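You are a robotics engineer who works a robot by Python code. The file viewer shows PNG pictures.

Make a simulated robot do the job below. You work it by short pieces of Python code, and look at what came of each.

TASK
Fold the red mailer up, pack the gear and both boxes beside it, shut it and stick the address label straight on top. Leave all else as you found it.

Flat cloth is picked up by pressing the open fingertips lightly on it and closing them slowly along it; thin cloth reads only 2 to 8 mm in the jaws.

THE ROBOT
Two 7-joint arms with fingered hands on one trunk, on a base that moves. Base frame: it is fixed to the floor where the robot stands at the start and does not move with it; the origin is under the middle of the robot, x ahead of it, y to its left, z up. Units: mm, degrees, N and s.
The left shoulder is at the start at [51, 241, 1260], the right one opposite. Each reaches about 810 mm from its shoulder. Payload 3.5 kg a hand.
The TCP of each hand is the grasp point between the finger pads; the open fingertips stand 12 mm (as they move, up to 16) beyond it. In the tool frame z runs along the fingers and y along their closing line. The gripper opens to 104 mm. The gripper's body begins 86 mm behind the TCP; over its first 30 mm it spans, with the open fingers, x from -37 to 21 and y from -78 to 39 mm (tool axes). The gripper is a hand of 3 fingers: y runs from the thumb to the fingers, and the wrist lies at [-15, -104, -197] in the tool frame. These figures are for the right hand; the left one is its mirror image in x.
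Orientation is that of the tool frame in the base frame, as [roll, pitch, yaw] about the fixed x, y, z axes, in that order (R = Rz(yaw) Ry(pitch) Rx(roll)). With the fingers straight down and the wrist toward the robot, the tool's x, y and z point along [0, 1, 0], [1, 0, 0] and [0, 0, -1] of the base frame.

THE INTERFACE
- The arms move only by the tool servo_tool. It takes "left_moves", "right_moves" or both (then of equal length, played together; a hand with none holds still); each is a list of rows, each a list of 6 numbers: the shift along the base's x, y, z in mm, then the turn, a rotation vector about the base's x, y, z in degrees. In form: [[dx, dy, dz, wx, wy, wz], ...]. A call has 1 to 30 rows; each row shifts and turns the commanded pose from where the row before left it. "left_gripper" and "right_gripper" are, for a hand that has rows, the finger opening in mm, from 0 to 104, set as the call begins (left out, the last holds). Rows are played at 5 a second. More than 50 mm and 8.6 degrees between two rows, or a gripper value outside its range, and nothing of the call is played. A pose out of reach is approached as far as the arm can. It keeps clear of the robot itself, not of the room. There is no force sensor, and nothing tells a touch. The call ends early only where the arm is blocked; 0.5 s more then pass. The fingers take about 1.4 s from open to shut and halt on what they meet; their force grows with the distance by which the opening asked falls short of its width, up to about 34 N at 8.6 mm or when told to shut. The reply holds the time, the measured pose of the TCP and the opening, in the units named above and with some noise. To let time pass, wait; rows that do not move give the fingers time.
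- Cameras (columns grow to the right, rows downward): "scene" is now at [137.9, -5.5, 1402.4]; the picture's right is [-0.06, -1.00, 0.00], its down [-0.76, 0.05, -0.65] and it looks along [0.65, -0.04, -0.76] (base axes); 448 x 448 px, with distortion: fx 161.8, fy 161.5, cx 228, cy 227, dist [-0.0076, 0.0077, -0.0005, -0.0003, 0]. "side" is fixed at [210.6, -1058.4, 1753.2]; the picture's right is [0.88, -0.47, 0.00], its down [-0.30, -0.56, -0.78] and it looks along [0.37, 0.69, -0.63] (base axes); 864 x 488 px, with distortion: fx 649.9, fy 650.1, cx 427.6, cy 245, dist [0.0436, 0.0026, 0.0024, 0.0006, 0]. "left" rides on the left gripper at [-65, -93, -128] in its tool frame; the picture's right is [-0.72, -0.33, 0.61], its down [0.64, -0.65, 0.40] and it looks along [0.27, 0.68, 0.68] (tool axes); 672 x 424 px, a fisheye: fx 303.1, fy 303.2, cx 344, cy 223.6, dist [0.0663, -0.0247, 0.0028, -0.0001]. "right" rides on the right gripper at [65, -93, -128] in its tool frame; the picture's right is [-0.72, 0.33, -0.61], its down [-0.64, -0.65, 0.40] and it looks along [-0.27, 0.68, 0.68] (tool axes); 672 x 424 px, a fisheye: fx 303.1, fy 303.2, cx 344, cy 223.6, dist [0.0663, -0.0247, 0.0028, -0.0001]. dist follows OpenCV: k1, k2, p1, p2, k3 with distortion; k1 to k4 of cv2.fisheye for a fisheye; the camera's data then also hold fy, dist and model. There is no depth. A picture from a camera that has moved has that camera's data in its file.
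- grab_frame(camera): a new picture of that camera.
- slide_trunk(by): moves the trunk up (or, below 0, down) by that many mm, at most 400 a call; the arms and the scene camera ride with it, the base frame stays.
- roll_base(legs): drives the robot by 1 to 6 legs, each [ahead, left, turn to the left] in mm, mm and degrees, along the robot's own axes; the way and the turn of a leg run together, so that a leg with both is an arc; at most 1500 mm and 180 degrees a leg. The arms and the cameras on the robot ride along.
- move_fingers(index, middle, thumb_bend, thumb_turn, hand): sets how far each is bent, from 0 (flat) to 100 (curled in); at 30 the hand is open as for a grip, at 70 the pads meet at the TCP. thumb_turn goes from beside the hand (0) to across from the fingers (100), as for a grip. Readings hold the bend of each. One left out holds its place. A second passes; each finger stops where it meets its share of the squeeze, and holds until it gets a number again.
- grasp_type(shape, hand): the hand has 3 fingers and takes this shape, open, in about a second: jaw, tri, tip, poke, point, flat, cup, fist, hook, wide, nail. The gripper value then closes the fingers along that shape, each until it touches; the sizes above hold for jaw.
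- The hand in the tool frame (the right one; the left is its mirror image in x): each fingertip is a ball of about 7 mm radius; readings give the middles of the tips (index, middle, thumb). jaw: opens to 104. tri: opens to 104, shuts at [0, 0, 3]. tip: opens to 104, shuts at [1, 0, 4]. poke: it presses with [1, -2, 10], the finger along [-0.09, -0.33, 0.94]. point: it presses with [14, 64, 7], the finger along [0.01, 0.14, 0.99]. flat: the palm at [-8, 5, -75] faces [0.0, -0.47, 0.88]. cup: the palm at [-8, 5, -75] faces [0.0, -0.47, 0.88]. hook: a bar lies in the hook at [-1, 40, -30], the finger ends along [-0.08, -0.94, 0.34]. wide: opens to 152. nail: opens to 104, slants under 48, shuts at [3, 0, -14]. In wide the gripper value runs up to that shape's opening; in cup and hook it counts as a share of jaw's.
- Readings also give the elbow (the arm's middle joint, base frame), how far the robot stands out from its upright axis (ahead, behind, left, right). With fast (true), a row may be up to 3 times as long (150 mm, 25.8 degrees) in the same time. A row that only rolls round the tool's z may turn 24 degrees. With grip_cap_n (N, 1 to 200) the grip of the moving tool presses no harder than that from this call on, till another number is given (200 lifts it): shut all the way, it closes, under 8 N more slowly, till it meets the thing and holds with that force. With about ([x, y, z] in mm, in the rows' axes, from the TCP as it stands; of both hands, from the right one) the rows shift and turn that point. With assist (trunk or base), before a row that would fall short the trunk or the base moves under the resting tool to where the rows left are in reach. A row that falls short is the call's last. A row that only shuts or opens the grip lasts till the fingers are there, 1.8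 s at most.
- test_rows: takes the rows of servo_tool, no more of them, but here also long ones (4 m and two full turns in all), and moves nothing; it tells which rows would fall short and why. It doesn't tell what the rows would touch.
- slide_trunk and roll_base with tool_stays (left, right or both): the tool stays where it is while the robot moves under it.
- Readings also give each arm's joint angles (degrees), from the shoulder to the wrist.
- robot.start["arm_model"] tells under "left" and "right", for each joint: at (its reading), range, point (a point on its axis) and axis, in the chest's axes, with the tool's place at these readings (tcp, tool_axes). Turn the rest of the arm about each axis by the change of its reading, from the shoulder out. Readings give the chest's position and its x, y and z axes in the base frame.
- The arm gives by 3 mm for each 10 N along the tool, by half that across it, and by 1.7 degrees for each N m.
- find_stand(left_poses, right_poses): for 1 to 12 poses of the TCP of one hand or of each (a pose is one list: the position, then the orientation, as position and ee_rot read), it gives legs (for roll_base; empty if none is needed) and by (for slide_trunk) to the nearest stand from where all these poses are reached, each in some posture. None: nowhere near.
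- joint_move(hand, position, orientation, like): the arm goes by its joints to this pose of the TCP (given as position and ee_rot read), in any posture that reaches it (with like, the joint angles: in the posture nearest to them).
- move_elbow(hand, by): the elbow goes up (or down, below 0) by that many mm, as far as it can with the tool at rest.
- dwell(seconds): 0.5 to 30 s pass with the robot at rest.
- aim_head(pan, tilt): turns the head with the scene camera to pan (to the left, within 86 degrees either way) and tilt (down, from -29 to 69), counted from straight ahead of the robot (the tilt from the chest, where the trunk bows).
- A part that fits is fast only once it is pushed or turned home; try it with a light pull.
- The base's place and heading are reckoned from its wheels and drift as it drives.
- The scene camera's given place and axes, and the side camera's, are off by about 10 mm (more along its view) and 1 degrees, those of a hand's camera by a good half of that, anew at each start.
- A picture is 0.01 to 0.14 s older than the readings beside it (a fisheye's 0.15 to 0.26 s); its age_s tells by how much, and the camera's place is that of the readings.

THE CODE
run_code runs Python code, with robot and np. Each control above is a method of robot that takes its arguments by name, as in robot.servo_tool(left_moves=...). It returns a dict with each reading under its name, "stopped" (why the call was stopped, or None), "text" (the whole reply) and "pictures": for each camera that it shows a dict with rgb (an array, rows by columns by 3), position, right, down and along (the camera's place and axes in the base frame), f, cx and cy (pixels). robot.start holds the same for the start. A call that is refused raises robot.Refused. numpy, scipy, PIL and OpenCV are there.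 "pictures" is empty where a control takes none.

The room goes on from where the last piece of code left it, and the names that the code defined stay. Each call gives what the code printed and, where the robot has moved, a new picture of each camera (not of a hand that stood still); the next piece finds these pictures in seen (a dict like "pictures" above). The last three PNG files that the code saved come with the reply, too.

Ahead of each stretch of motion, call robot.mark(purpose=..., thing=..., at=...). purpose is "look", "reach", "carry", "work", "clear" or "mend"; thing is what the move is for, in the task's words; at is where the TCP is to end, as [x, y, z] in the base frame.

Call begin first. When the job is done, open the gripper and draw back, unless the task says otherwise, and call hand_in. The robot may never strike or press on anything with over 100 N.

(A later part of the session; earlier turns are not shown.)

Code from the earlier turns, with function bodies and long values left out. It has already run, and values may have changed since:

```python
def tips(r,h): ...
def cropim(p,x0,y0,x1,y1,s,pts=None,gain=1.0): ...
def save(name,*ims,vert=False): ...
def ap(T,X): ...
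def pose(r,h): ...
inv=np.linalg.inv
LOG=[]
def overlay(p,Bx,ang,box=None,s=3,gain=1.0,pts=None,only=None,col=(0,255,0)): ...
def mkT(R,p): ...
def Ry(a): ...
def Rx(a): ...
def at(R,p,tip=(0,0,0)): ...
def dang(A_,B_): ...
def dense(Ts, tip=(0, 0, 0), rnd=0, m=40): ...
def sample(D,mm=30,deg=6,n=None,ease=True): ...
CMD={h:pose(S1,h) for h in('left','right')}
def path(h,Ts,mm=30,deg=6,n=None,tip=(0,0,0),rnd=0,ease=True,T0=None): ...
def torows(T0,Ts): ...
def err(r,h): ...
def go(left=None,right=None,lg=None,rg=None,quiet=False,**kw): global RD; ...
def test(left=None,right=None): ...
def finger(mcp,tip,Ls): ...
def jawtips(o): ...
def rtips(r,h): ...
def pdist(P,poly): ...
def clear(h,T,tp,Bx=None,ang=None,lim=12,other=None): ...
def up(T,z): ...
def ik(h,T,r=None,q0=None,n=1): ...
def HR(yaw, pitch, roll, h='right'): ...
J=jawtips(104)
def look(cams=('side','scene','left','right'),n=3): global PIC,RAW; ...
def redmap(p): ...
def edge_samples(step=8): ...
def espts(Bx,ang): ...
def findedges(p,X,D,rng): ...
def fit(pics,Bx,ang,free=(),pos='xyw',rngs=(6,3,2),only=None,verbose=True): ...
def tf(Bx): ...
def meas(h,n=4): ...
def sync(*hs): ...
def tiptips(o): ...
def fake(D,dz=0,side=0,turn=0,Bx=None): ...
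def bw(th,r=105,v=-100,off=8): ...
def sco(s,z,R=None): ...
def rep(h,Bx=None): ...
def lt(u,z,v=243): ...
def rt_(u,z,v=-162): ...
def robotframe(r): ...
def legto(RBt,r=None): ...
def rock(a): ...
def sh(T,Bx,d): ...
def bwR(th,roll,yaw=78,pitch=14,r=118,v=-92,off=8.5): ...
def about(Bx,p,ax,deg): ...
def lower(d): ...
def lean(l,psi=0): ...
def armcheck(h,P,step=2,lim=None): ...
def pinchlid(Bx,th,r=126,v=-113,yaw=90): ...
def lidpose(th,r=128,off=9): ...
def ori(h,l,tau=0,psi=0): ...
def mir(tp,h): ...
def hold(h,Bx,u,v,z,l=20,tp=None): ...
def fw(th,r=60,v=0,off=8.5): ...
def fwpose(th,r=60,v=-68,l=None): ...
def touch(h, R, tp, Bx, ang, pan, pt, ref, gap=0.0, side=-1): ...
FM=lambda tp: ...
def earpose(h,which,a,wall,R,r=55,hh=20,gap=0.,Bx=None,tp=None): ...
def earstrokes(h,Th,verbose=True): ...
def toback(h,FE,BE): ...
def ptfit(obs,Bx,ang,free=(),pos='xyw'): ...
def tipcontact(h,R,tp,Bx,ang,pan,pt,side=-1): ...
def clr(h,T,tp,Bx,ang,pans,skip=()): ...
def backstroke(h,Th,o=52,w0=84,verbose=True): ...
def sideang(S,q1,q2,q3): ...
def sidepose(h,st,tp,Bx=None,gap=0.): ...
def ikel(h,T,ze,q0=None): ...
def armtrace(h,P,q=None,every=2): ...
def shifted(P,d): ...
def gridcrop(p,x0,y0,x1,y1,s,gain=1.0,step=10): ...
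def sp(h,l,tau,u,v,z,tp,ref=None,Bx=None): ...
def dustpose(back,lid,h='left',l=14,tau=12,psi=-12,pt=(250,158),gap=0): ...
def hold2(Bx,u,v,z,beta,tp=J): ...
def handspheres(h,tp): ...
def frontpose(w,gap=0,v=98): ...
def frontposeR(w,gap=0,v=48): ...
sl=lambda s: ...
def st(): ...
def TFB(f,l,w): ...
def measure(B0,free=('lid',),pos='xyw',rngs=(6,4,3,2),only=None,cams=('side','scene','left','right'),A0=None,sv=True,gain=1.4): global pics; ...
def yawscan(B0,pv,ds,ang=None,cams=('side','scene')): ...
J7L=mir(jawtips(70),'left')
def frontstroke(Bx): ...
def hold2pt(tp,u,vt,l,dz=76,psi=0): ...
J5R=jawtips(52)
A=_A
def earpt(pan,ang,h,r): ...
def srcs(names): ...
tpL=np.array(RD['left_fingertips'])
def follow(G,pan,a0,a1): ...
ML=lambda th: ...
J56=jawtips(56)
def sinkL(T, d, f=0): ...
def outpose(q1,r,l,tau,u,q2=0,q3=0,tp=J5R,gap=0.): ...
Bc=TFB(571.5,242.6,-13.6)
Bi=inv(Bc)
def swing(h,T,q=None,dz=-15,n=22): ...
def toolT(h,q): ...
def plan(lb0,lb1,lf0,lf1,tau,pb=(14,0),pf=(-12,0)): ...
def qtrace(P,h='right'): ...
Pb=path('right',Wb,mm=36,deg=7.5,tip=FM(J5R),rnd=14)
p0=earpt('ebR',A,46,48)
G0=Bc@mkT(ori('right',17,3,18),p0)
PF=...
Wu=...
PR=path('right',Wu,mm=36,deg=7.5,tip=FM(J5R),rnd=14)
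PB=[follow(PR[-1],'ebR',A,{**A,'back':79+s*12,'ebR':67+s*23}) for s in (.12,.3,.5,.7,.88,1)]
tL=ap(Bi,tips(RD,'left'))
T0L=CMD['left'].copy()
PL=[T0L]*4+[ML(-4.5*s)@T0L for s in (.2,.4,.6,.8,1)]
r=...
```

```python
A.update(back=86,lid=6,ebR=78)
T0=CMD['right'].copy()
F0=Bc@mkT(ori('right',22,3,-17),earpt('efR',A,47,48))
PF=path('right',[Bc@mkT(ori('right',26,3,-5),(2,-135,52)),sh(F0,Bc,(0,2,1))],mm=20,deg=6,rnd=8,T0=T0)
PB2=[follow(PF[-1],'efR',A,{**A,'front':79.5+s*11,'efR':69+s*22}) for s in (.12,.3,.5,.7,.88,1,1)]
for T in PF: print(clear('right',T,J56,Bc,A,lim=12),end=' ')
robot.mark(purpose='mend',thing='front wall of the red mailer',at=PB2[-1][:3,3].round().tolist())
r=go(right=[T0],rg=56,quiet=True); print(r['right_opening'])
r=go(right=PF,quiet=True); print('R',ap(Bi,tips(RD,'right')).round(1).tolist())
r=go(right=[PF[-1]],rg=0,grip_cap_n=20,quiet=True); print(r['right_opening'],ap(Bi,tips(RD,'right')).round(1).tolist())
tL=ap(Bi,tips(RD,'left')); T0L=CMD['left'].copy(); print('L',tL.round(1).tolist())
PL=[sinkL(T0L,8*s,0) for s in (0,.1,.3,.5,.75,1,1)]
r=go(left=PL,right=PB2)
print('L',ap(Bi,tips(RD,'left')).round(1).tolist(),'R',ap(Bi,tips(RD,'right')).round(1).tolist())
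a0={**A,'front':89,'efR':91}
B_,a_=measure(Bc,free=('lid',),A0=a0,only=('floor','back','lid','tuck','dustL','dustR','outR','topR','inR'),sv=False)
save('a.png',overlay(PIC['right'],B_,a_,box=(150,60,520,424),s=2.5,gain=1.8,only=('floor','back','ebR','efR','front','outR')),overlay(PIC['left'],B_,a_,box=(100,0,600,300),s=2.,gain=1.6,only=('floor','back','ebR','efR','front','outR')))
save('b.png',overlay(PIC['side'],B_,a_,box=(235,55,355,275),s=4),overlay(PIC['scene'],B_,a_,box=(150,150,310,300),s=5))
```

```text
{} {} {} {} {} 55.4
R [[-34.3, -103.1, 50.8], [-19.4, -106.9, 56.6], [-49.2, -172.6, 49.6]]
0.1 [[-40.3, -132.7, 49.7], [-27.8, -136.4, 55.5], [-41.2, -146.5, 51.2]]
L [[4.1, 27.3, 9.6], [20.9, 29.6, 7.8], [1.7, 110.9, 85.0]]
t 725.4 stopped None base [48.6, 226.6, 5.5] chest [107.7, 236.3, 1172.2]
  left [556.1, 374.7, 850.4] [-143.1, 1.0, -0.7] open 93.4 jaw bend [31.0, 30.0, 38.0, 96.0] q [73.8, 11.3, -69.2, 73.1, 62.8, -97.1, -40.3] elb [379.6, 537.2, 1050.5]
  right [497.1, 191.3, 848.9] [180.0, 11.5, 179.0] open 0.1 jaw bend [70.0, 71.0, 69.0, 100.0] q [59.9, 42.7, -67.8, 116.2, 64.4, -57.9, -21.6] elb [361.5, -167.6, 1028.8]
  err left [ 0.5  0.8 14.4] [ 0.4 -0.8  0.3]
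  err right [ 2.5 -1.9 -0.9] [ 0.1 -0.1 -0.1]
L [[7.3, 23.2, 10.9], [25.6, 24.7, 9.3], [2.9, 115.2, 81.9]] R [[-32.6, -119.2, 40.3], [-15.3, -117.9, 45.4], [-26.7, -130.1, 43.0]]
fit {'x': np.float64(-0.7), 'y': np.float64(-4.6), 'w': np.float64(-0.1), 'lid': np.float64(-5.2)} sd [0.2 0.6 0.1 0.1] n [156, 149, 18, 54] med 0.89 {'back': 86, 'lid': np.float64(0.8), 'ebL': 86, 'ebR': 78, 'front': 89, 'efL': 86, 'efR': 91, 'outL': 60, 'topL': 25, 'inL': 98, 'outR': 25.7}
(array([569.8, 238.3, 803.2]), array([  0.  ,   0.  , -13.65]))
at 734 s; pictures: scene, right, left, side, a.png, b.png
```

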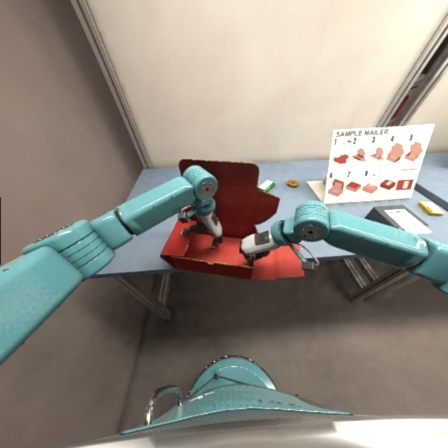

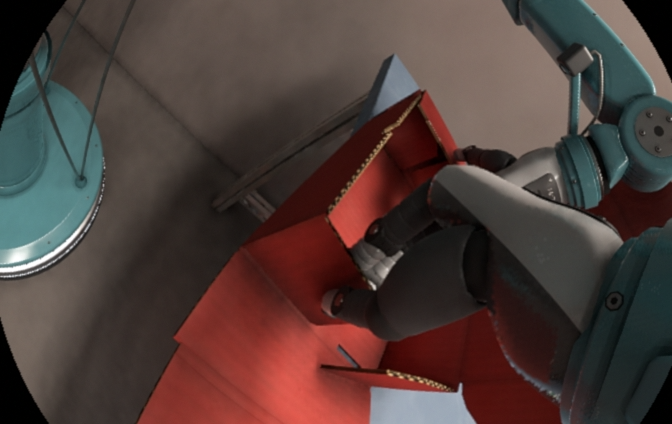

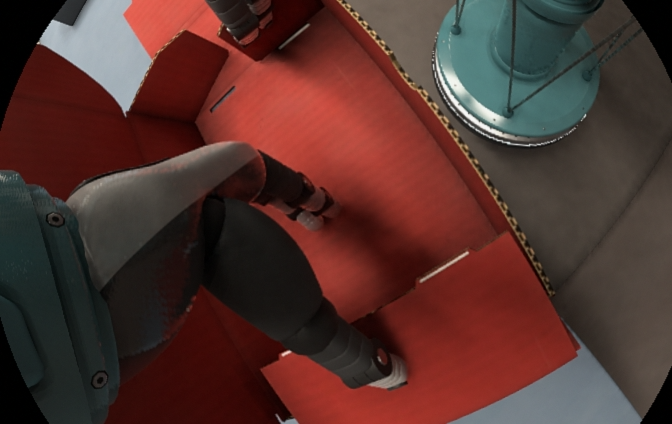

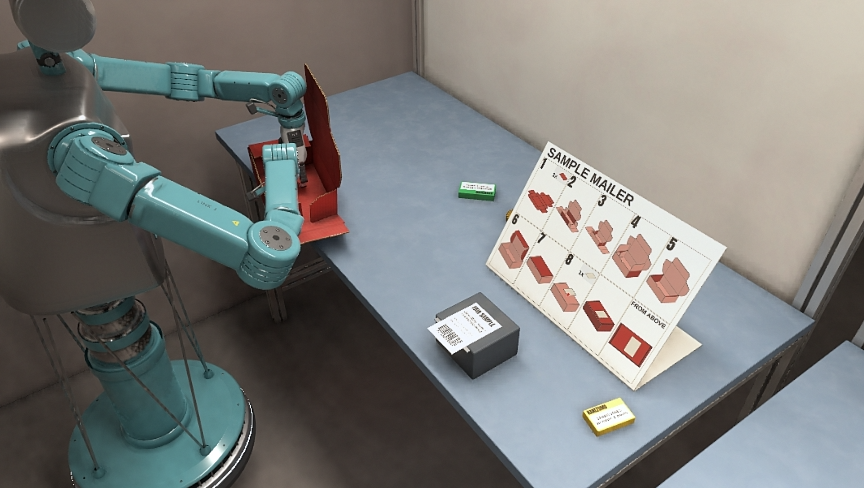

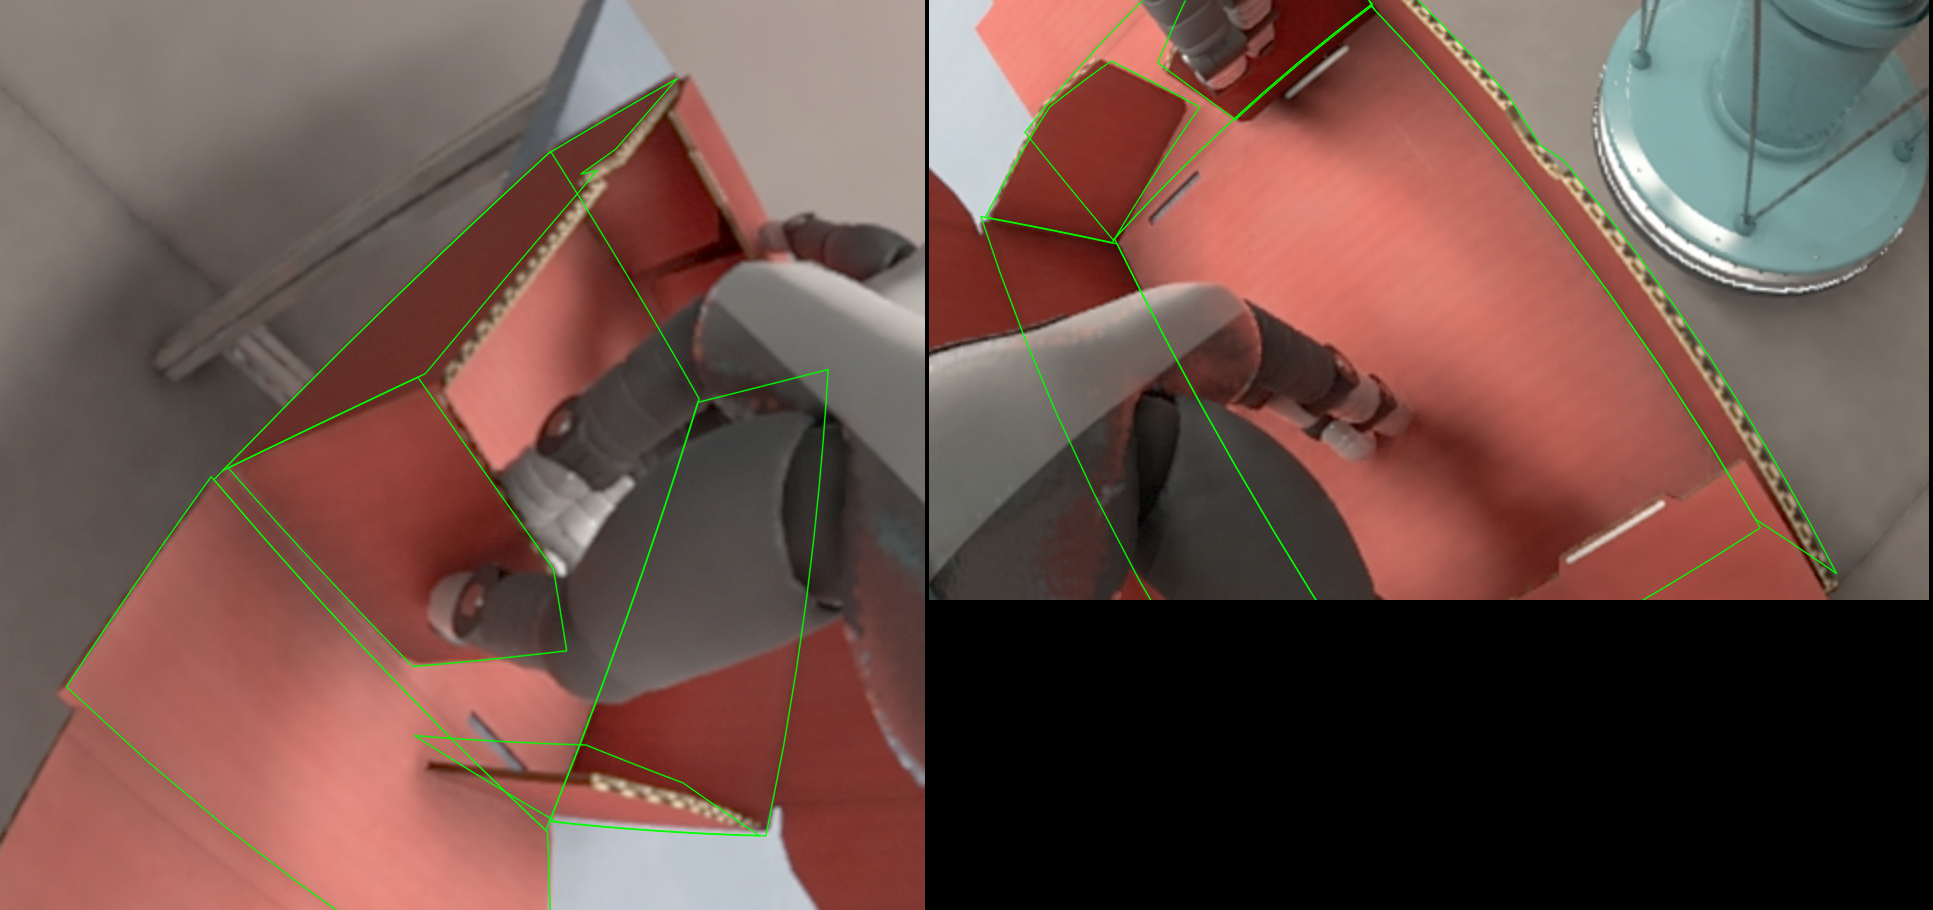

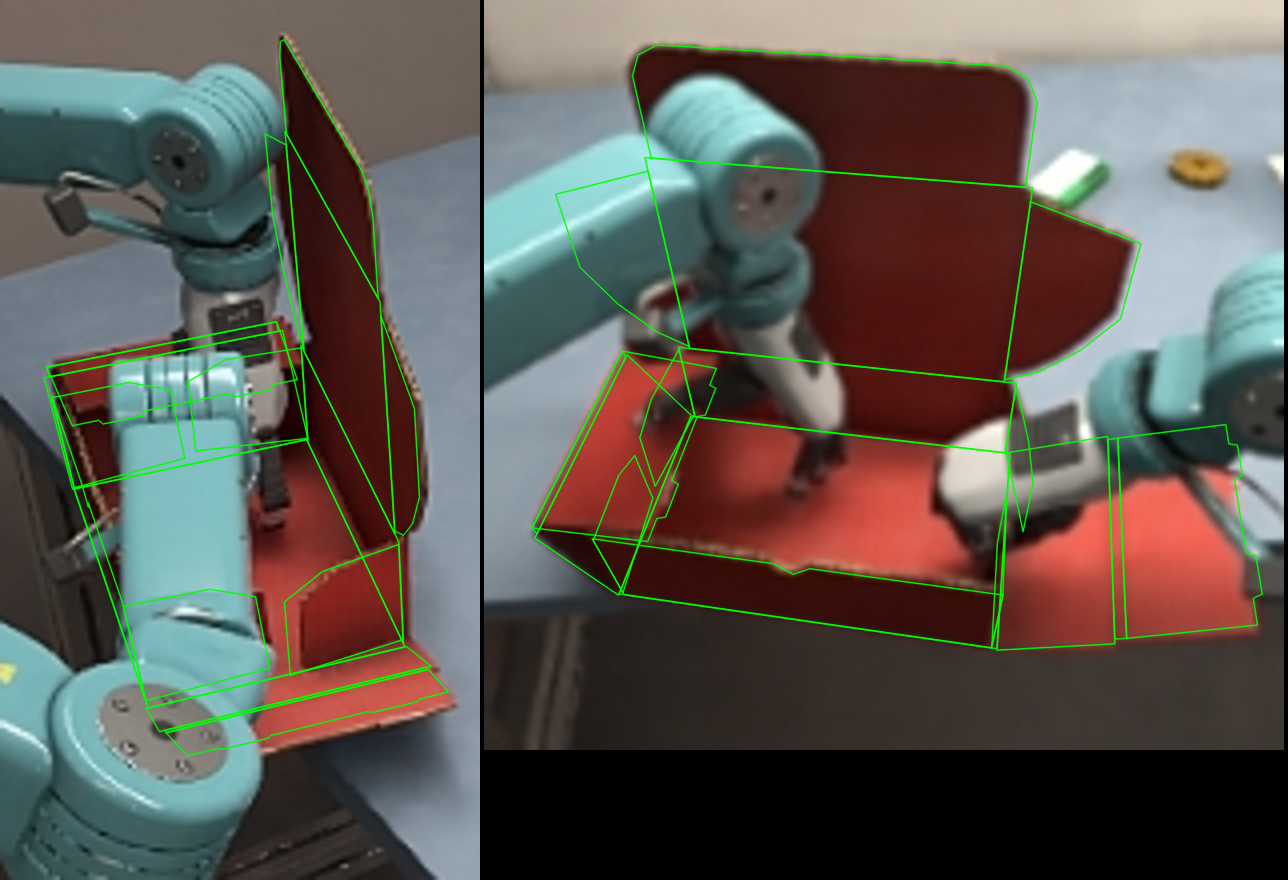

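```python
Bc=TFB(570.5,240.5,-13.6); Bi=inv(Bc)
A.update(back=83,lid=4.5,ebR=70,front=82,efR=70,outR=22,outL=58,topL=25,inL=86)
print(J,J7L)
J8R=jawtips(84); J7=mir(jawtips(70),'left'); J5L=mir(J5R,'left')
tL=ap(Bi,tips(RD,'left')); T0L=CMD['left'].copy(); T0R=CMD['right'].copy()
# left: lift off, roll over to the outside of the left wall
def lth(l,tau,u,v,z,tp): return Bc@at(ori('left',l,tau),(u,v,z),tp[2])
WL=[up(T0L,30),Bc@at(ori('left',6,-28),(10,62,70),FM(J7)),Bc@at(ori('left',10,-2),(8,96,116),FM(J7)),lth(12,22,6,192,84,J7),lth(12,32,6,184,50,J7)]
PL=path('left',WL,mm=30,deg=7,tip=FM(J7),rnd=12)
HF=hold('right',Bc,0,-6,7,l=18,tp=J8R); print('hold tips',ap(Bi@HF,J8R).round().tolist())
WR=[sh(T0R,Bc,(0,-8,3)),sh(T0R,Bc,(0,-6,58)),up(sh(HF,Bc,(-6,-14,0)),96),up(sh(HF,Bc,(0,0,0)),60),up(HF,3)]
PR=path('right',WR,mm=30,deg=7,rnd=12)
PR=[T0R]*5+PR
print(len(PL),len(PR)); test(left=PL,right=PR)
n=max(len(PL),len(PR)); PL2=PL+[PL[-1]]*(n-len(PL)); PR2=PR+[PR[-1]]*(n-len(PR))
for i in range(n):
    tl=tpL if i<3 else J7
    print(i,ap(Bi@PL2[i],tl)[[0,2]].round().astype(int).tolist(),clear('left',PL2[i],tl,Bc,A,lim=10),'|',ap(Bi@PR2[i],J8R)[[0,2]].round().astype(int).tolist(),clear('right',PR2[i],J8R,Bc,A,lim=10,other=(PL2[i],tl)))
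armtrace('left',PL,every=3)
```

```text
[[  6.   58.5   3.5]
 [-11.   59.5   4.2]
 [  0.  -59.    2.5]] [[ -6.          41.66346154   3.5       ]
 [ 11.          42.33653846   4.2       ]
 [ -0.         -42.32692308   2.5       ]]
hold tips [[0.0, -6.0, 7.0], [16.0, -5.0, 12.0], [6.0, -104.0, 7.0]]
13 14
left every row is in reach
left fingertips at the last pose, as now bent (base frame): [[538.0, 406.0, 904.0], [555.0, 402.0, 908.0], [569.0, 503.0, 847.0]]
right every row is in reach
right fingertips at the last pose, as now bent (base frame): [[534.0, 254.0, 811.0], [549.0, 252.0, 816.0], [537.0, 241.0, 813.0]]
0 [[8, 24, 13], [8, 119, 88]] {'table': (7, 'middle3'), 'floor': (5, 'middle3'), 'tuck': (5, 'wrist'), 'inL': (1, 'thumb3')} | [[-40, -70, 42], [-24, -166, 44]] {}
1 [[6, 32, 38], [6, 131, 109]] {} | [[-40, -70, 42], [-24, -166, 44]] {}
2 [[4, 44, 57], [5, 147, 120]] {} | [[-40, -70, 42], [-24, -166, 44]] {}
3 [[1, 68, 78], [3, 145, 112]] {} | [[-40, -70, 42], [-24, -166, 44]] {}
4 [[1, 77, 89], [4, 157, 115]] {} | [[-40, -70, 42], [-24, -166, 44]] {}
5 [[0, 85, 100], [4, 168, 117]] {} | [[-40, -77, 54], [-24, -174, 56]] {}
6 [[0, 94, 111], [5, 177, 119]] {} | [[-40, -76, 80], [-24, -173, 82]] {}
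7 [[-2, 100, 114], [5, 184, 113]] {} | [[-34, -66, 100], [-20, -163, 102]] {}
8 [[-3, 104, 114], [5, 188, 103]] {} | [[-20, -42, 102], [-10, -140, 103]] {}
9 [[-5, 109, 113], [6, 190, 93]] {} | [[-6, -20, 98], [0, -118, 99]] {}
10 [[-6, 113, 111], [6, 191, 82]] {} | [[-1, -9, 75], [5, -107, 75]] {}
11 [[-8, 113, 98], [6, 187, 61]] {} | [[0, -6, 49], [6, -104, 50]] {}
12 [[-9, 112, 91], [6, 184, 50]] {'inL': (4, 'index3')} | [[0, -6, 23], [6, -104, 23]] {}
13 [[-9, 112, 91], [6, 184, 50]] {'inL': (4, 'index3')} | [[0, -6, 10], [6, -104, 10]] {'table': (4, 'thumb3'), 'floor': (2, 'thumb3')}
0 elb [ 439.  488. 1053.] wr [ 613.  269. 1073.] q [ 74.  11. -69.  73.  64. -98. -41.] 0.0
3 elb [ 420.  569. 1054.] wr [ 594.  362. 1124.] q [ 72.  27. -59.  91.  71. -93. -48.] 0.0
6 elb [ 389.  616. 1043.] wr [ 609.  463. 1125.] q [ 65.  36. -46.  90.  87. -86. -63.] 0.0
9 elb [ 367.  625. 1018.] wr [ 628.  539. 1071.] q [ 57.  37. -36.  79. 103. -85. -82.] 0.0
12 elb [365. 602. 995.] wr [644. 575. 990.] q [  53.   32.  -32.   62.  113.  -91. -100.] 0.0
at 736 s; pictures: scene, side
```

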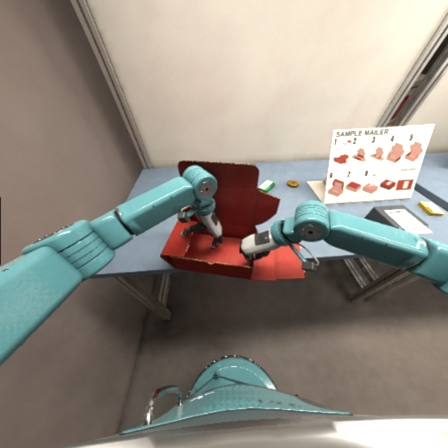

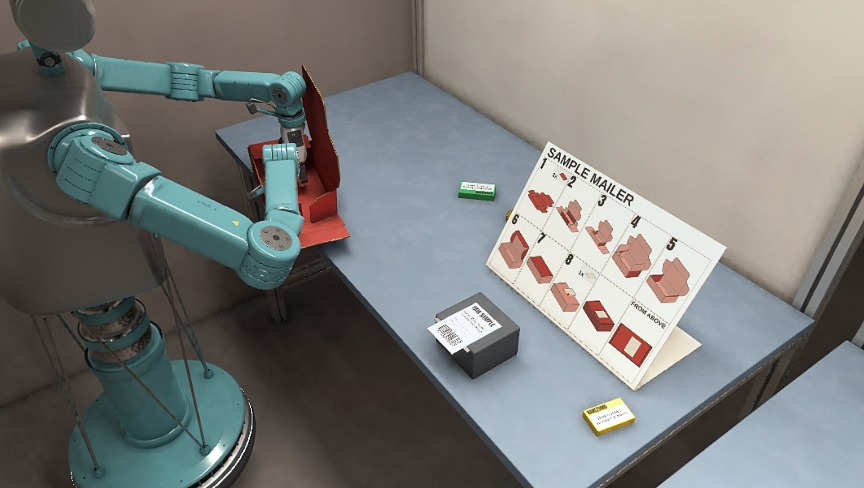

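```python
WL=[up(T0L,30),Bc@at(ori('left',8,-26),(10,50,76),FM(J7)),Bc@at(ori('left',11,-2),(8,86,120),FM(J7)),lth(12,22,6,194,88,J7),lth(12,33,6,186,53,J7)]
PL=path('left',WL,mm=30,deg=7,tip=FM(J7),rnd=12)
PR=[T0R]*5+path('right',[sh(T0R,Bc,(0,-6,3)),sh(T0R,Bc,(0,-6,58)),up(sh(HF,Bc,(-6,-14,0)),96),up(HF,60),up(HF,2)],mm=30,deg=7,rnd=12)+[up(HF,-3),up(HF,-5.5)]
test(left=PL,right=PR)
robot.mark(purpose='reach',thing='left side wall of the red mailer',at=PL[-1][:3,3].round().tolist())
r=go(left=PL,right=PR,lg=70,rg=84,grip_cap_n=200)
print('L',ap(Bi,tips(RD,'left')).round(1).tolist(),'R',ap(Bi,tips(RD,'right')).round(1).tolist())
B_,a_=measure(Bc,free=('lid','outR'),only=('floor','back','lid','tuck','dustL','dustR','outR','topR','inR'),sv=False)
save('a.png',overlay(PIC['right'],B_,a_,box=(150,0,600,424),s=2,gain=1.8),overlay(PIC['left'],B_,a_,box=(100,0,600,424),s=2.,gain=1.6))
save('b.png',overlay(PIC['side'],B_,a_,box=(225,55,355,275),s=4),overlay(PIC['scene'],B_,a_,box=(130,150,310,300),s=5))
```

```text
left every row is in reach
left fingertips at the last pose, as now bent (base frame): [[538.0, 409.0, 908.0], [555.0, 405.0, 912.0], [569.0, 505.0, 849.0]]
right every row is in reach
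right fingertips at the last pose, as now bent (base frame): [[534.0, 254.0, 802.0], [549.0, 252.0, 807.0], [537.0, 241.0, 804.0]]
t 743.5 stopped None base [48.6, 226.6, 5.5] chest [109.3, 235.2, 1172.1]
  left [557.1, 456.9, 882.7] [147.2, -12.0, -7.1] open 70.6 jaw bend [43.0, 43.0, 43.0, 99.0] q [53.4, 31.8, -31.5, 60.8, 113.7, -91.6, -100.1] elb [294.5, 644.5, 996.1]
  right [541.4, 251.5, 814.2] [178.2, 18.2, 173.4] open 80.9 jaw bend [39.0, 38.0, 39.0, 100.0] q [57.9, 30.5, -70.7, 104.8, 47.1, -53.1, -15.1] elb [375.8, -111.5, 994.2]
  err left [ 0.3 -0.2  1.9] [ 0.2 -0.  -0.3]
  err right [4.9 0.  5.6] [ 0.2 -0.2  0.3]
L [[-8.8, 114.4, 96.8], [7.9, 114.5, 100.5], [6.8, 185.4, 54.1]] R [[6.0, -7.0, 6.8], [21.7, -6.5, 12.2], [14.2, -103.7, 7.8]]
fit {'x': np.float64(1.6), 'y': np.float64(0.6), 'w': np.float64(0.8), 'lid': np.float64(0.7), 'outR': np.float64(-3.5)} sd [0.2 0.5 0.1 0.1 0.4] n [155, 173, 43, 48] med 0.7 {'back': 83, 'lid': np.float64(5.2), 'ebL': 86, 'ebR': 70, 'front': 82, 'efL': 86, 'efR': 70, 'outL': 58, 'topL': 25, 'inL': 86, 'outR': np.float64(18.5)}
(array([572.2, 240.8, 803.2]), array([  0.  ,   0.  , -12.76]))
at 744 s; pictures: scene, right, left, side, a.png, b.png
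```

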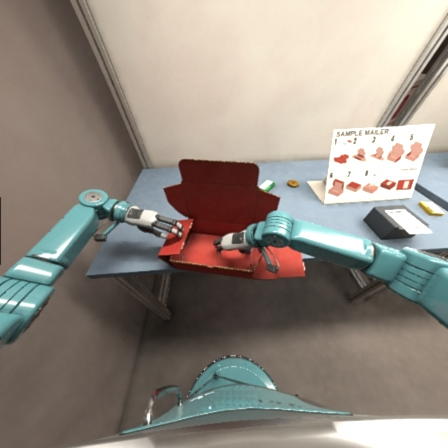

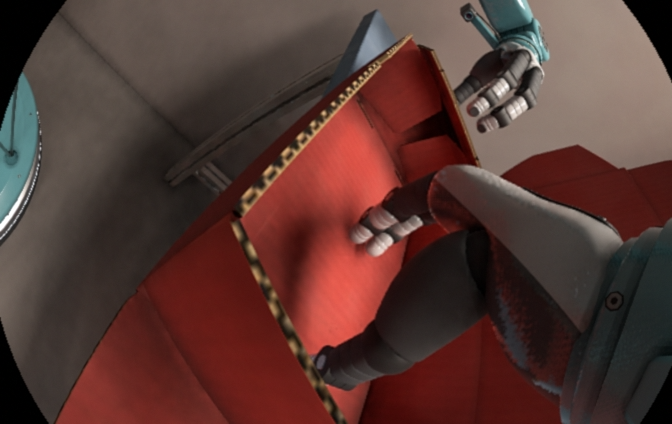

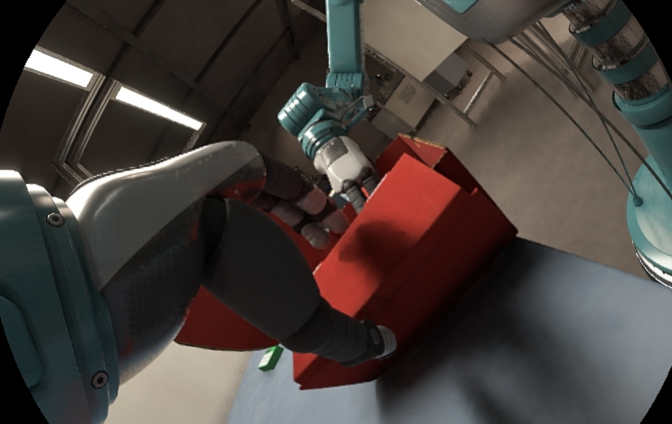

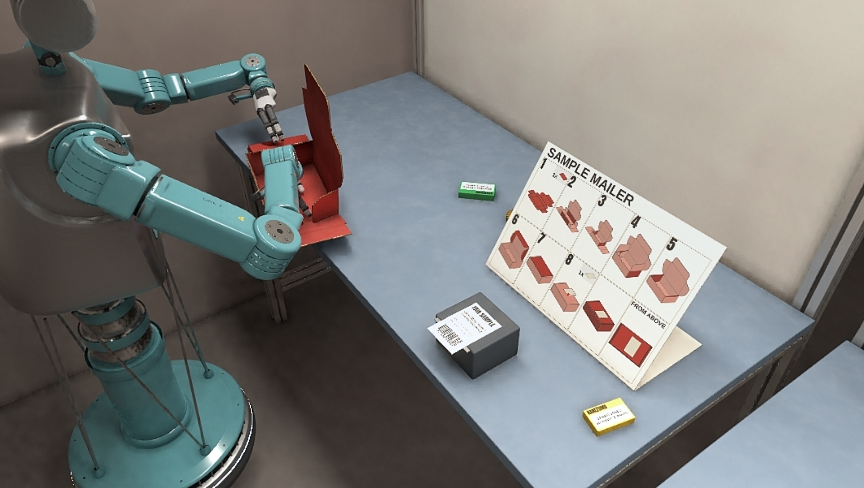

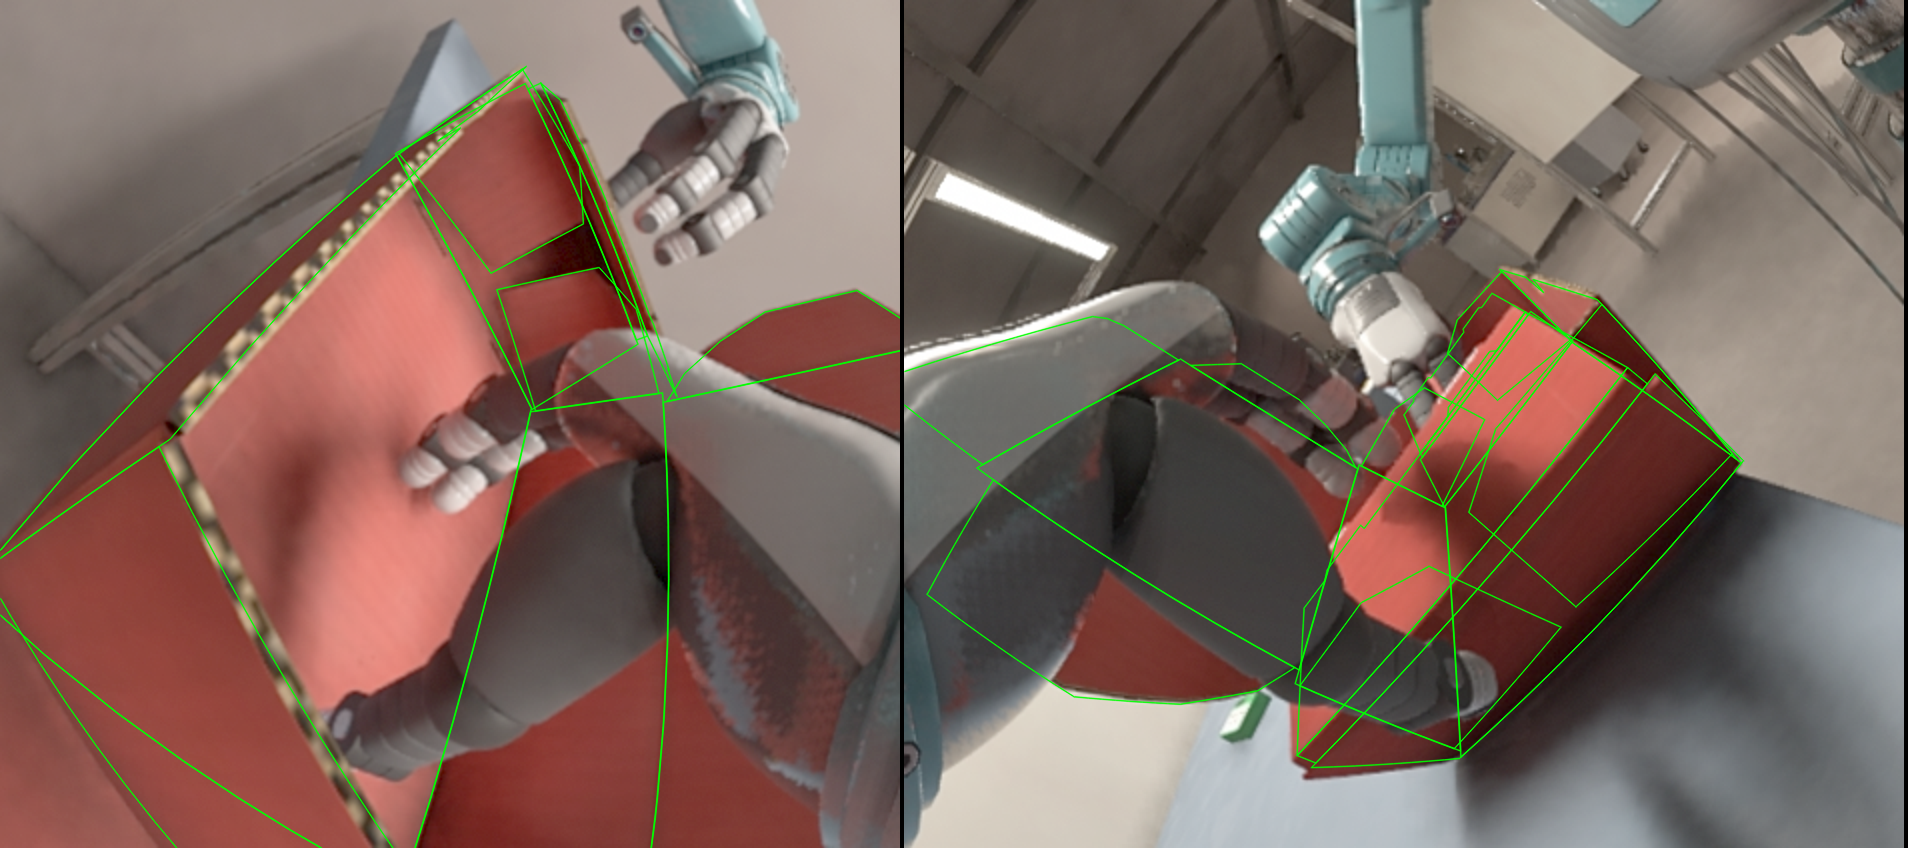

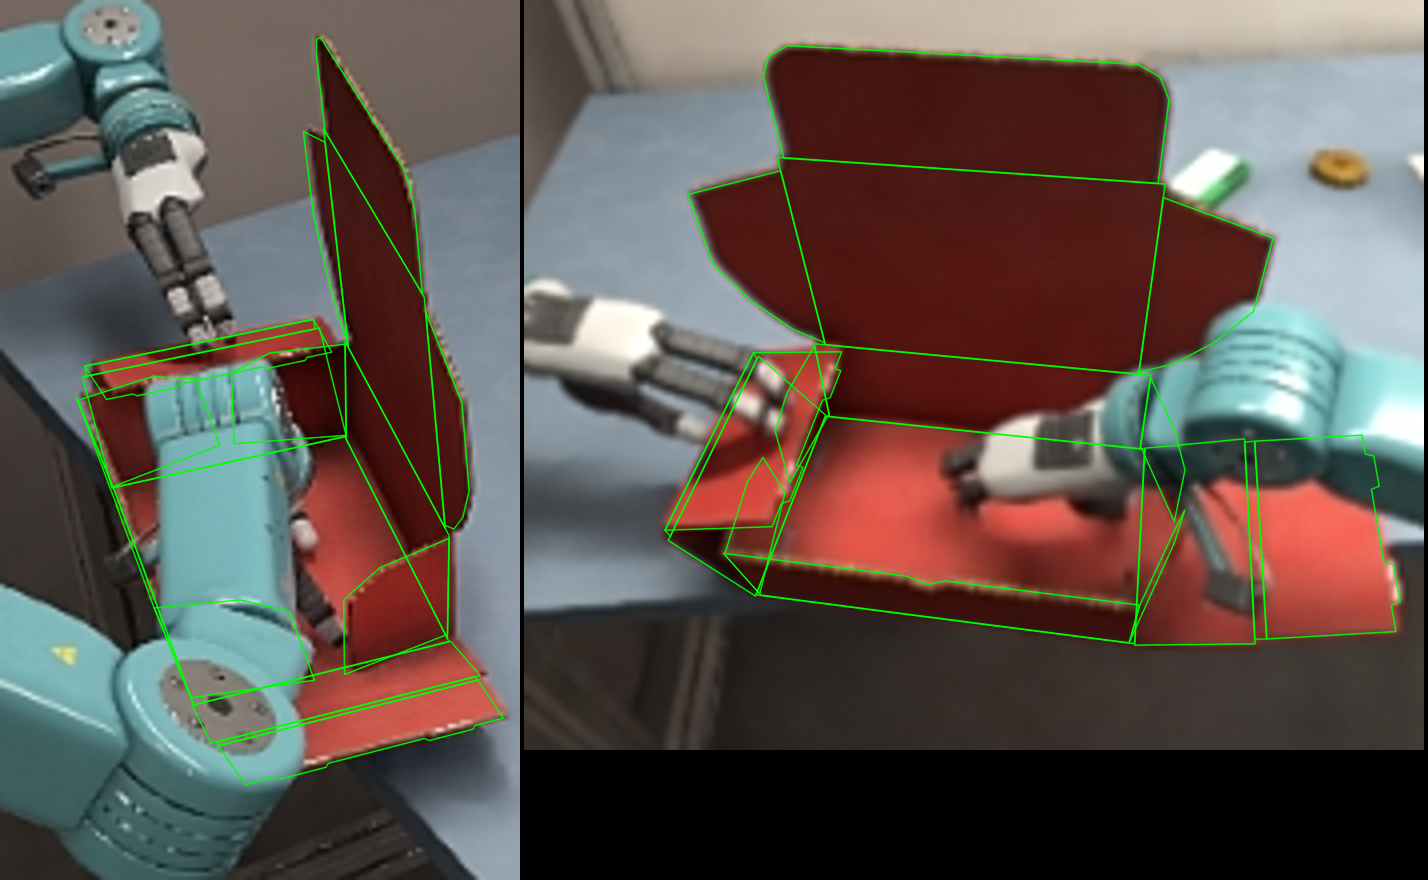

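```python
Bc=TFB(572.0,241.0,-12.9); Bi=inv(Bc); A.update(outR=18.5,lid=5)
J4L=mir(jawtips(42),'left')
P1=path('left',[lth(12,32,6,160,57,J7),lth(12,30,6,137,56,J7)],mm=12,deg=5,rnd=6)
P2=path('left',[lth(12,22,6,136.5,54,J5L),lth(11,17,6,136,45,J5L)],mm=9,deg=4,rnd=6,T0=P1[-1])
P3=path('left',[lth(8,12,6,136,31,J4L)],mm=7,deg=3,T0=P2[-1])
for P,tp in ((P1,J7),(P2,J5L),(P3,J4L)):
    for T in P: print(ap(Bi@T,tp).round().astype(int).tolist(),clear('left',T,tp,Bc,{**A,'outL':90,'topL':30,'inL':100},lim=6,other=(pose(RD,'right'),J8R)))
test(left=P1+P2+P3)
```

```text
[[-9, 108, 96], [8, 107, 100], [7, 179, 54]] {}
[[-9, 99, 97], [8, 98, 101], [6, 170, 55]] {}
[[-9, 89, 98], [8, 88, 101], [6, 160, 57]] {}
[[-9, 79, 97], [8, 78, 100], [6, 151, 57]] {}
[[-9, 69, 96], [8, 68, 99], [6, 142, 56]] {'ebL': (6, 'thumb3')}
[[-8, 64, 95], [8, 63, 98], [6, 137, 56]] {'ebL': (1, 'thumb3'), 'outL': (2, 'thumb3')}
[[-7, 72, 87], [10, 71, 90], [5, 131, 59]] {'ebL': (-3, 'thumb3'), 'outL': (-4, 'thumb3'), 'topL': (5, 'thumb3')}
[[-6, 73, 81], [11, 73, 84], [6, 134, 56]] {'ebL': (-1, 'thumb3'), 'outL': (-1, 'thumb3')}
[[-5, 74, 75], [12, 73, 78], [6, 136, 53]] {'ebL': (0, 'thumb3'), 'outL': (1, 'thumb3')}
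[[-4, 73, 66], [13, 72, 69], [6, 136, 48]] {'ebL': (0, 'thumb3'), 'outL': (1, 'thumb3')}
[[-3, 72, 62], [13, 72, 65], [6, 136, 45]] {'ebL': (0, 'thumb3'), 'outL': (1, 'thumb3')}
[[-3, 78, 57], [14, 77, 59], [6, 132, 43]] {'ebL': (-4, 'thumb3'), 'outL': (-3, 'thumb3'), 'inL': (4, 'index3')}
[[-2, 79, 50], [15, 78, 53], [6, 134, 38]] {'ebL': (-3, 'thumb3'), 'outL': (-1, 'thumb3'), 'inL': (-2, 'index3')}
[[-2, 80, 44], [15, 79, 46], [6, 135, 33]] {'ebL': (-1, 'thumb3'), 'outL': (0, 'thumb3'), 'inL': (-8, 'index3')}
[[-1, 81, 41], [15, 80, 43], [6, 136, 31]] {'ebL': (-1, 'thumb3'), 'outL': (1, 'thumb3'), 'inL': (-7, 'middle3')}
left every row is in reach
left fingertips at the last pose, as now bent (base frame): [[544.0, 373.0, 847.0], [561.0, 372.0, 850.0], [561.0, 455.0, 832.0]]
at 744 s; pictures: scene, side
```

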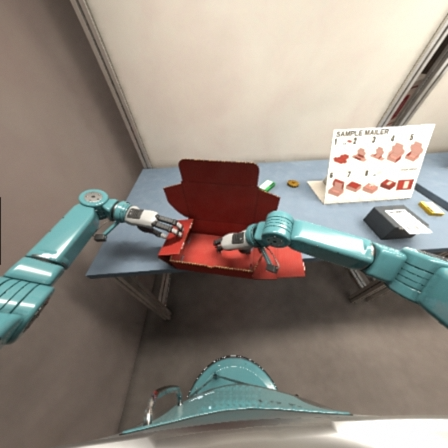

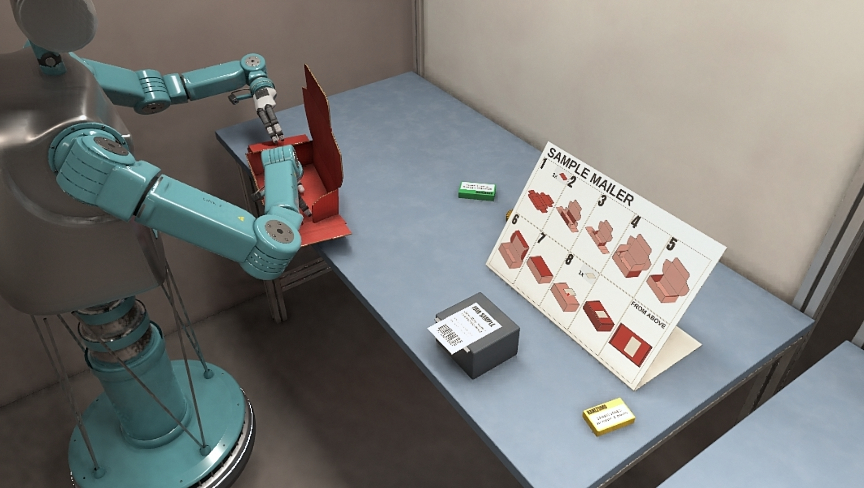

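```python
S2=lth(12,28,6,138,56,J5L); P2=[S2]+path('left',[lth(12,22,6,137,53,J5L),lth(11,17,6,136.5,45,J5L)],mm=9,deg=4,rnd=6,T0=S2)
S3=lth(10.5,16,6,137,42,J4L); P3=[S3]+path('left',[lth(8,12,6,136,31,J4L)],mm=7,deg=3,T0=S3)
robot.mark(purpose='work',thing='left side wall of the red mailer',at=P3[-1][:3,3].round().tolist())
def rep2():
    print(RD['clock'],'open',RD['left_opening'],'L',ap(Bi,tips(RD,'left')).round(1).tolist(),err(RD,'left'),'R',ap(Bi,tips(RD,'right'))[[0,2]].round(1).tolist())
go(left=P1,quiet=True); rep2()
go(left=P2,lg=52,quiet=True); rep2()
go(left=P3,lg=42,quiet=True); rep2()
look(); a_={**A,'outL':90,'topL':40,'inL':103,'efL':90,'ebL':90}
save('a.png',overlay(PIC['right'],Bc,a_,box=(300,0,560,220),s=4,gain=1.8),overlay(PIC['left'],Bc,a_,box=(200,60,600,424),s=2.4,gain=1.6))
save('b.png',overlay(PIC['side'],Bc,a_,box=(225,55,355,275),s=4),overlay(PIC['scene'],Bc,a_,box=(130,150,310,300),s=5))
```

```text
745.1 open 70.9 L [[-8.9, 64.1, 96.1], [7.8, 64.2, 99.7], [6.1, 138.5, 56.4]] (array([-0.4,  0.8,  1.7]), array([ 0. ,  0.3, -0.5])) R [[4.6, -7.8, 7.0], [11.6, -104.6, 8.0]]
746.6 open 28.6 L [[-2.5, 94.1, 61.0], [13.6, 90.6, 65.7], [4.2, 125.9, 53.7]] (array([0. , 2.9, 3.3]), array([ 0.4,  0.2, -0. ])) R [[5.1, -9.7, 8.7], [11.5, -108.3, 8.7]]
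748.9 open 42.1 L [[-2.5, 81.9, 41.6], [14.7, 82.7, 44.0], [5.9, 135.9, 31.8]] (array([-0.9, -0.5,  0.6]), array([-0.1,  0. , -0.4])) R [[5.2, -9.8, 8.5], [11.5, -108.5, 8.9]]
at 749 s; pictures: scene, left, side, b.png
```

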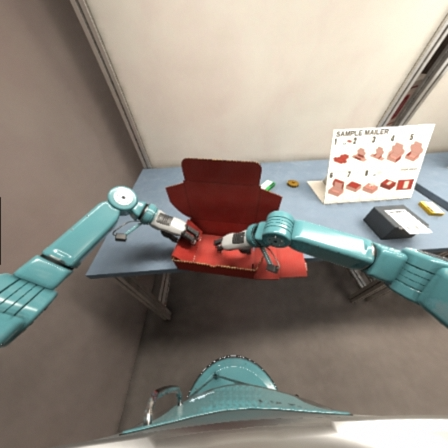

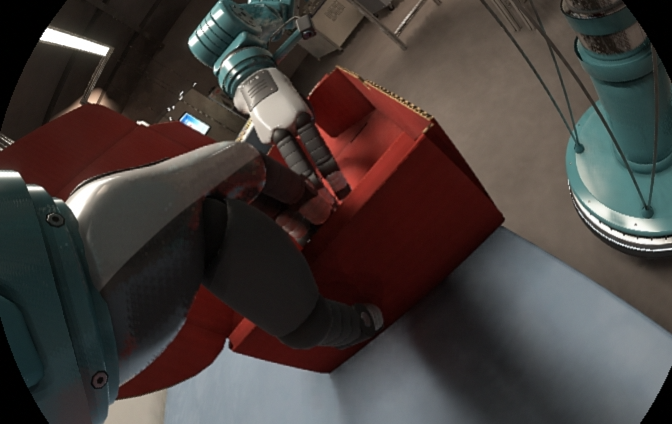

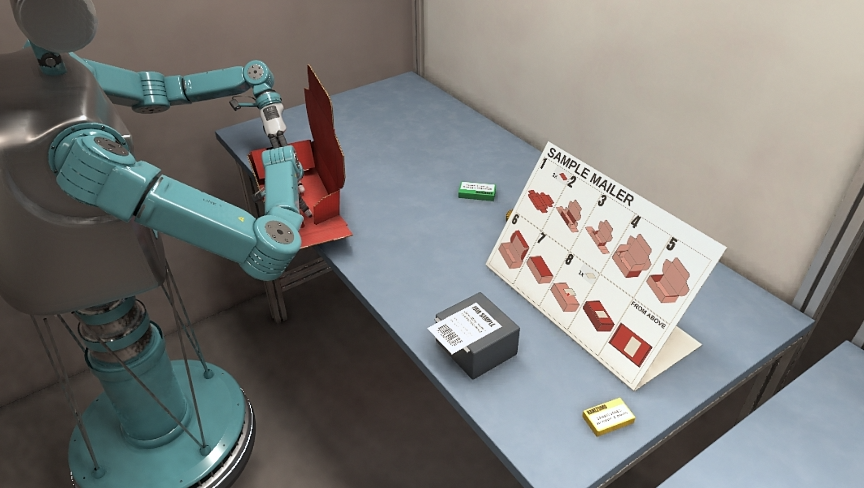

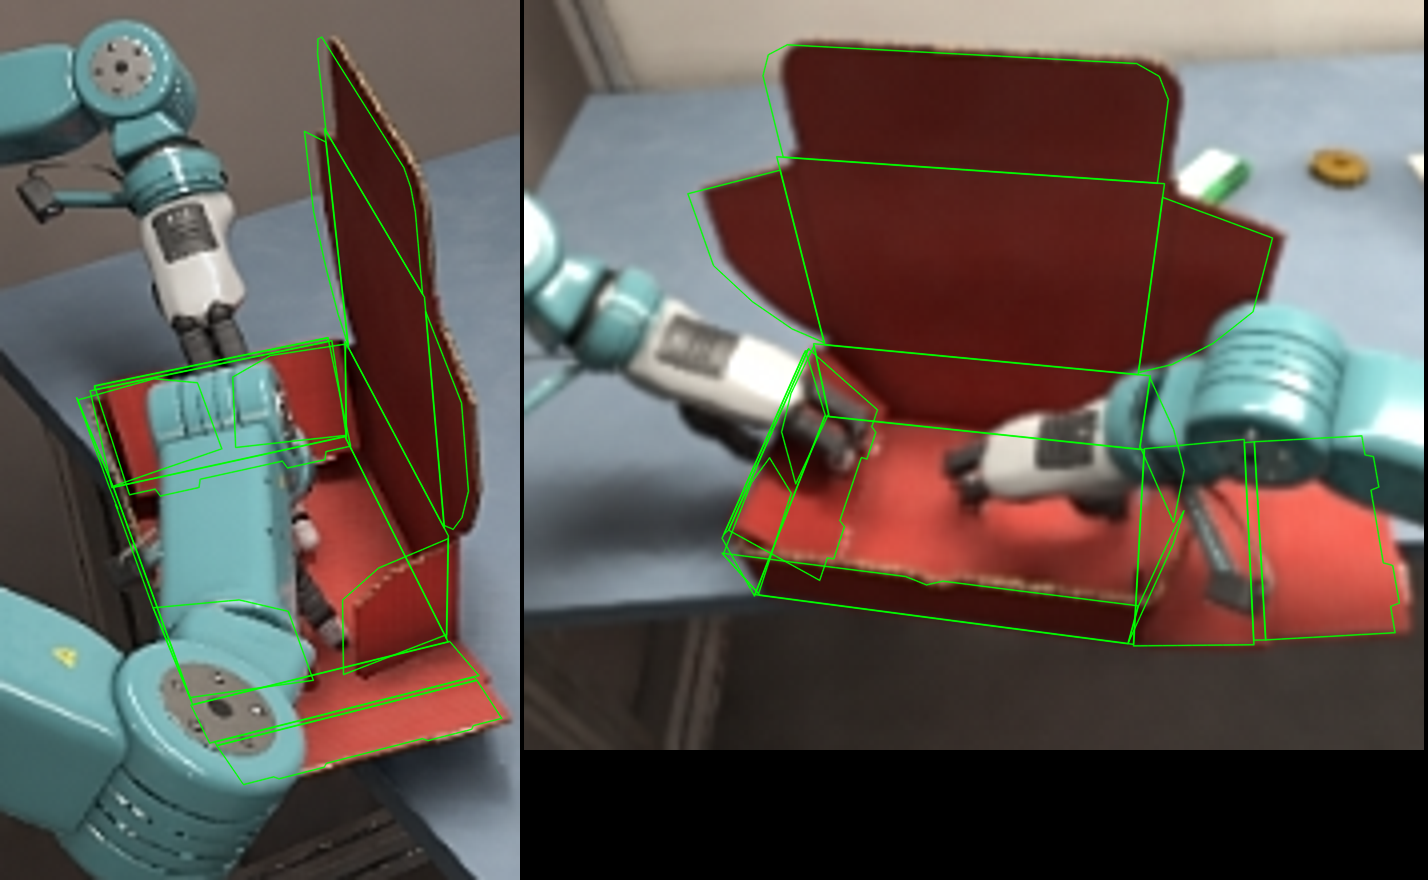

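```python
pics=[PIC[c] for c in ('side','scene','left','right')]
a0={**A,'outL':84,'topL':35,'inL':110,'efL':90,'ebL':90}
B_,a_=fit(pics,sh(Bc,Bc,(3,-7,0)),a0,free=('lid','outR'),pos='xyw',rngs=(6,4,3,2),only=('floor','back','lid','tuck','dustL','dustR','outR','topR','inR'))
print(tf(B_))
save('a.png',overlay(PIC['right'],B_,a_,box=(300,0,560,220),s=4,gain=1.8),overlay(PIC['left'],B_,a_,box=(200,60,600,424),s=2.4,gain=1.6))
save('b.png',overlay(PIC['side'],B_,a_,box=(225,55,355,275),s=4),overlay(PIC['scene'],B_,a_,box=(130,150,310,300),s=5))
for l in LOG[-3:]: print(l['text'][:600]); print()
```

```text
fit {'x': np.float64(-0.9), 'y': np.float64(-0.2), 'w': np.float64(-0.0), 'lid': np.float64(-1.0), 'outR': np.float64(-0.0)} sd [0.1 0.3 0.1 0.2 0.3] n [150, 176, 65, 49] med 0.69 {'back': 83, 'lid': np.float64(4.0), 'ebL': 90, 'ebR': 70, 'front': 82, 'efL': 90, 'efR': 70, 'outL': 84, 'topL': 35, 'inL': 110, 'outR': np.float64(18.5)}
(array([572.4, 233.5, 803.2]), array([  0. ,   0. , -12.9]))
clock: 745.1
left_position: [551.0, 408.7, 883.7]
left_ee_rot: [150.0, -11.7, -6.6]
left_opening: 70.9
left_shape: jaw
left_bend: [43.0, 43.0, 43.0, 99.0]
left_fingertips: [[-5.9, 41.7, 4.3], [11.2, 41.6, 4.1], [0.1, -43.7, 3.2]]
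left_joint angles: [50.9, 31.6, -34.7, 72.9, 111.1, -82.4, -91.7]
left_elbow: [290.2, 641.2, 986.0]
right_position: [541.4, 251.6, 814.4]
right_ee_rot: [178.2, 18.2, 173.4]
right_opening: 82.2
right_shape: jaw
right_bend: [39.0, 38.0, 38.0, 100.0]
right_fingertips: [[4.8, 47.0, 4.3], [-11.8, 47.4, 4.1], [-3.0, -49.8, 2.8]]
right_joint angles: [57.9, 30.5, -70.7, 104.8

clock: 746.6
left_position: [554.3, 414.1, 863.5]
left_ee_rot: [163.4, -10.8, -6.2]
left_opening: 28.6
left_shape: jaw
left_bend: [67.0, 63.0, 58.0, 100.0]
left_fingertips: [[-5.6, 13.9, 2.3], [11.1, 17.7, 1.7], [-0.5, -19.0, 1.3]]
left_joint angles: [52.9, 33.4, -40.0, 79.2, 99.9, -78.3, -82.7]
left_elbow: [288.2, 645.9, 998.3]
right_position: [542.1, 250.3, 815.2]
right_ee_rot: [177.9, 18.2, 173.3]
right_opening: 83.1
right_shape: jaw
right_bend: [40.0, 38.0, 38.0, 100.0]
right_fingertips: [[4.9, 46.3, 3.6], [-11.8, 47.4, 4.1], [-2.2, -52.3, 2.3]]
right_joint angles: [57.7, 30.8, -70.6, 104.

clock: 748.9
left_position: [554.9, 414.0, 843.1]
left_ee_rot: [167.9, -8.0, -6.5]
left_opening: 42.1
left_shape: jaw
left_bend: [56.0, 56.0, 52.0, 100.0]
left_fingertips: [[-6.0, 26.1, 3.0], [11.3, 25.2, 2.8], [0.6, -29.0, 2.2]]
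left_joint angles: [54.2, 32.2, -42.9, 77.8, 95.9, -78.5, -80.1]
left_elbow: [297.7, 641.7, 996.2]
right_position: [542.1, 250.2, 815.2]
right_ee_rot: [178.1, 18.2, 173.3]
right_opening: 83.1
right_shape: jaw
right_bend: [40.0, 38.0, 38.0, 100.0]
right_fingertips: [[4.9, 46.3, 3.6], [-11.8, 47.4, 4.1], [-2.2, -52.3, 2.3]]
right_joint angles: [57.8, 30.7, -70.6, 104.9,
at 749 s; pictures: b.png
```

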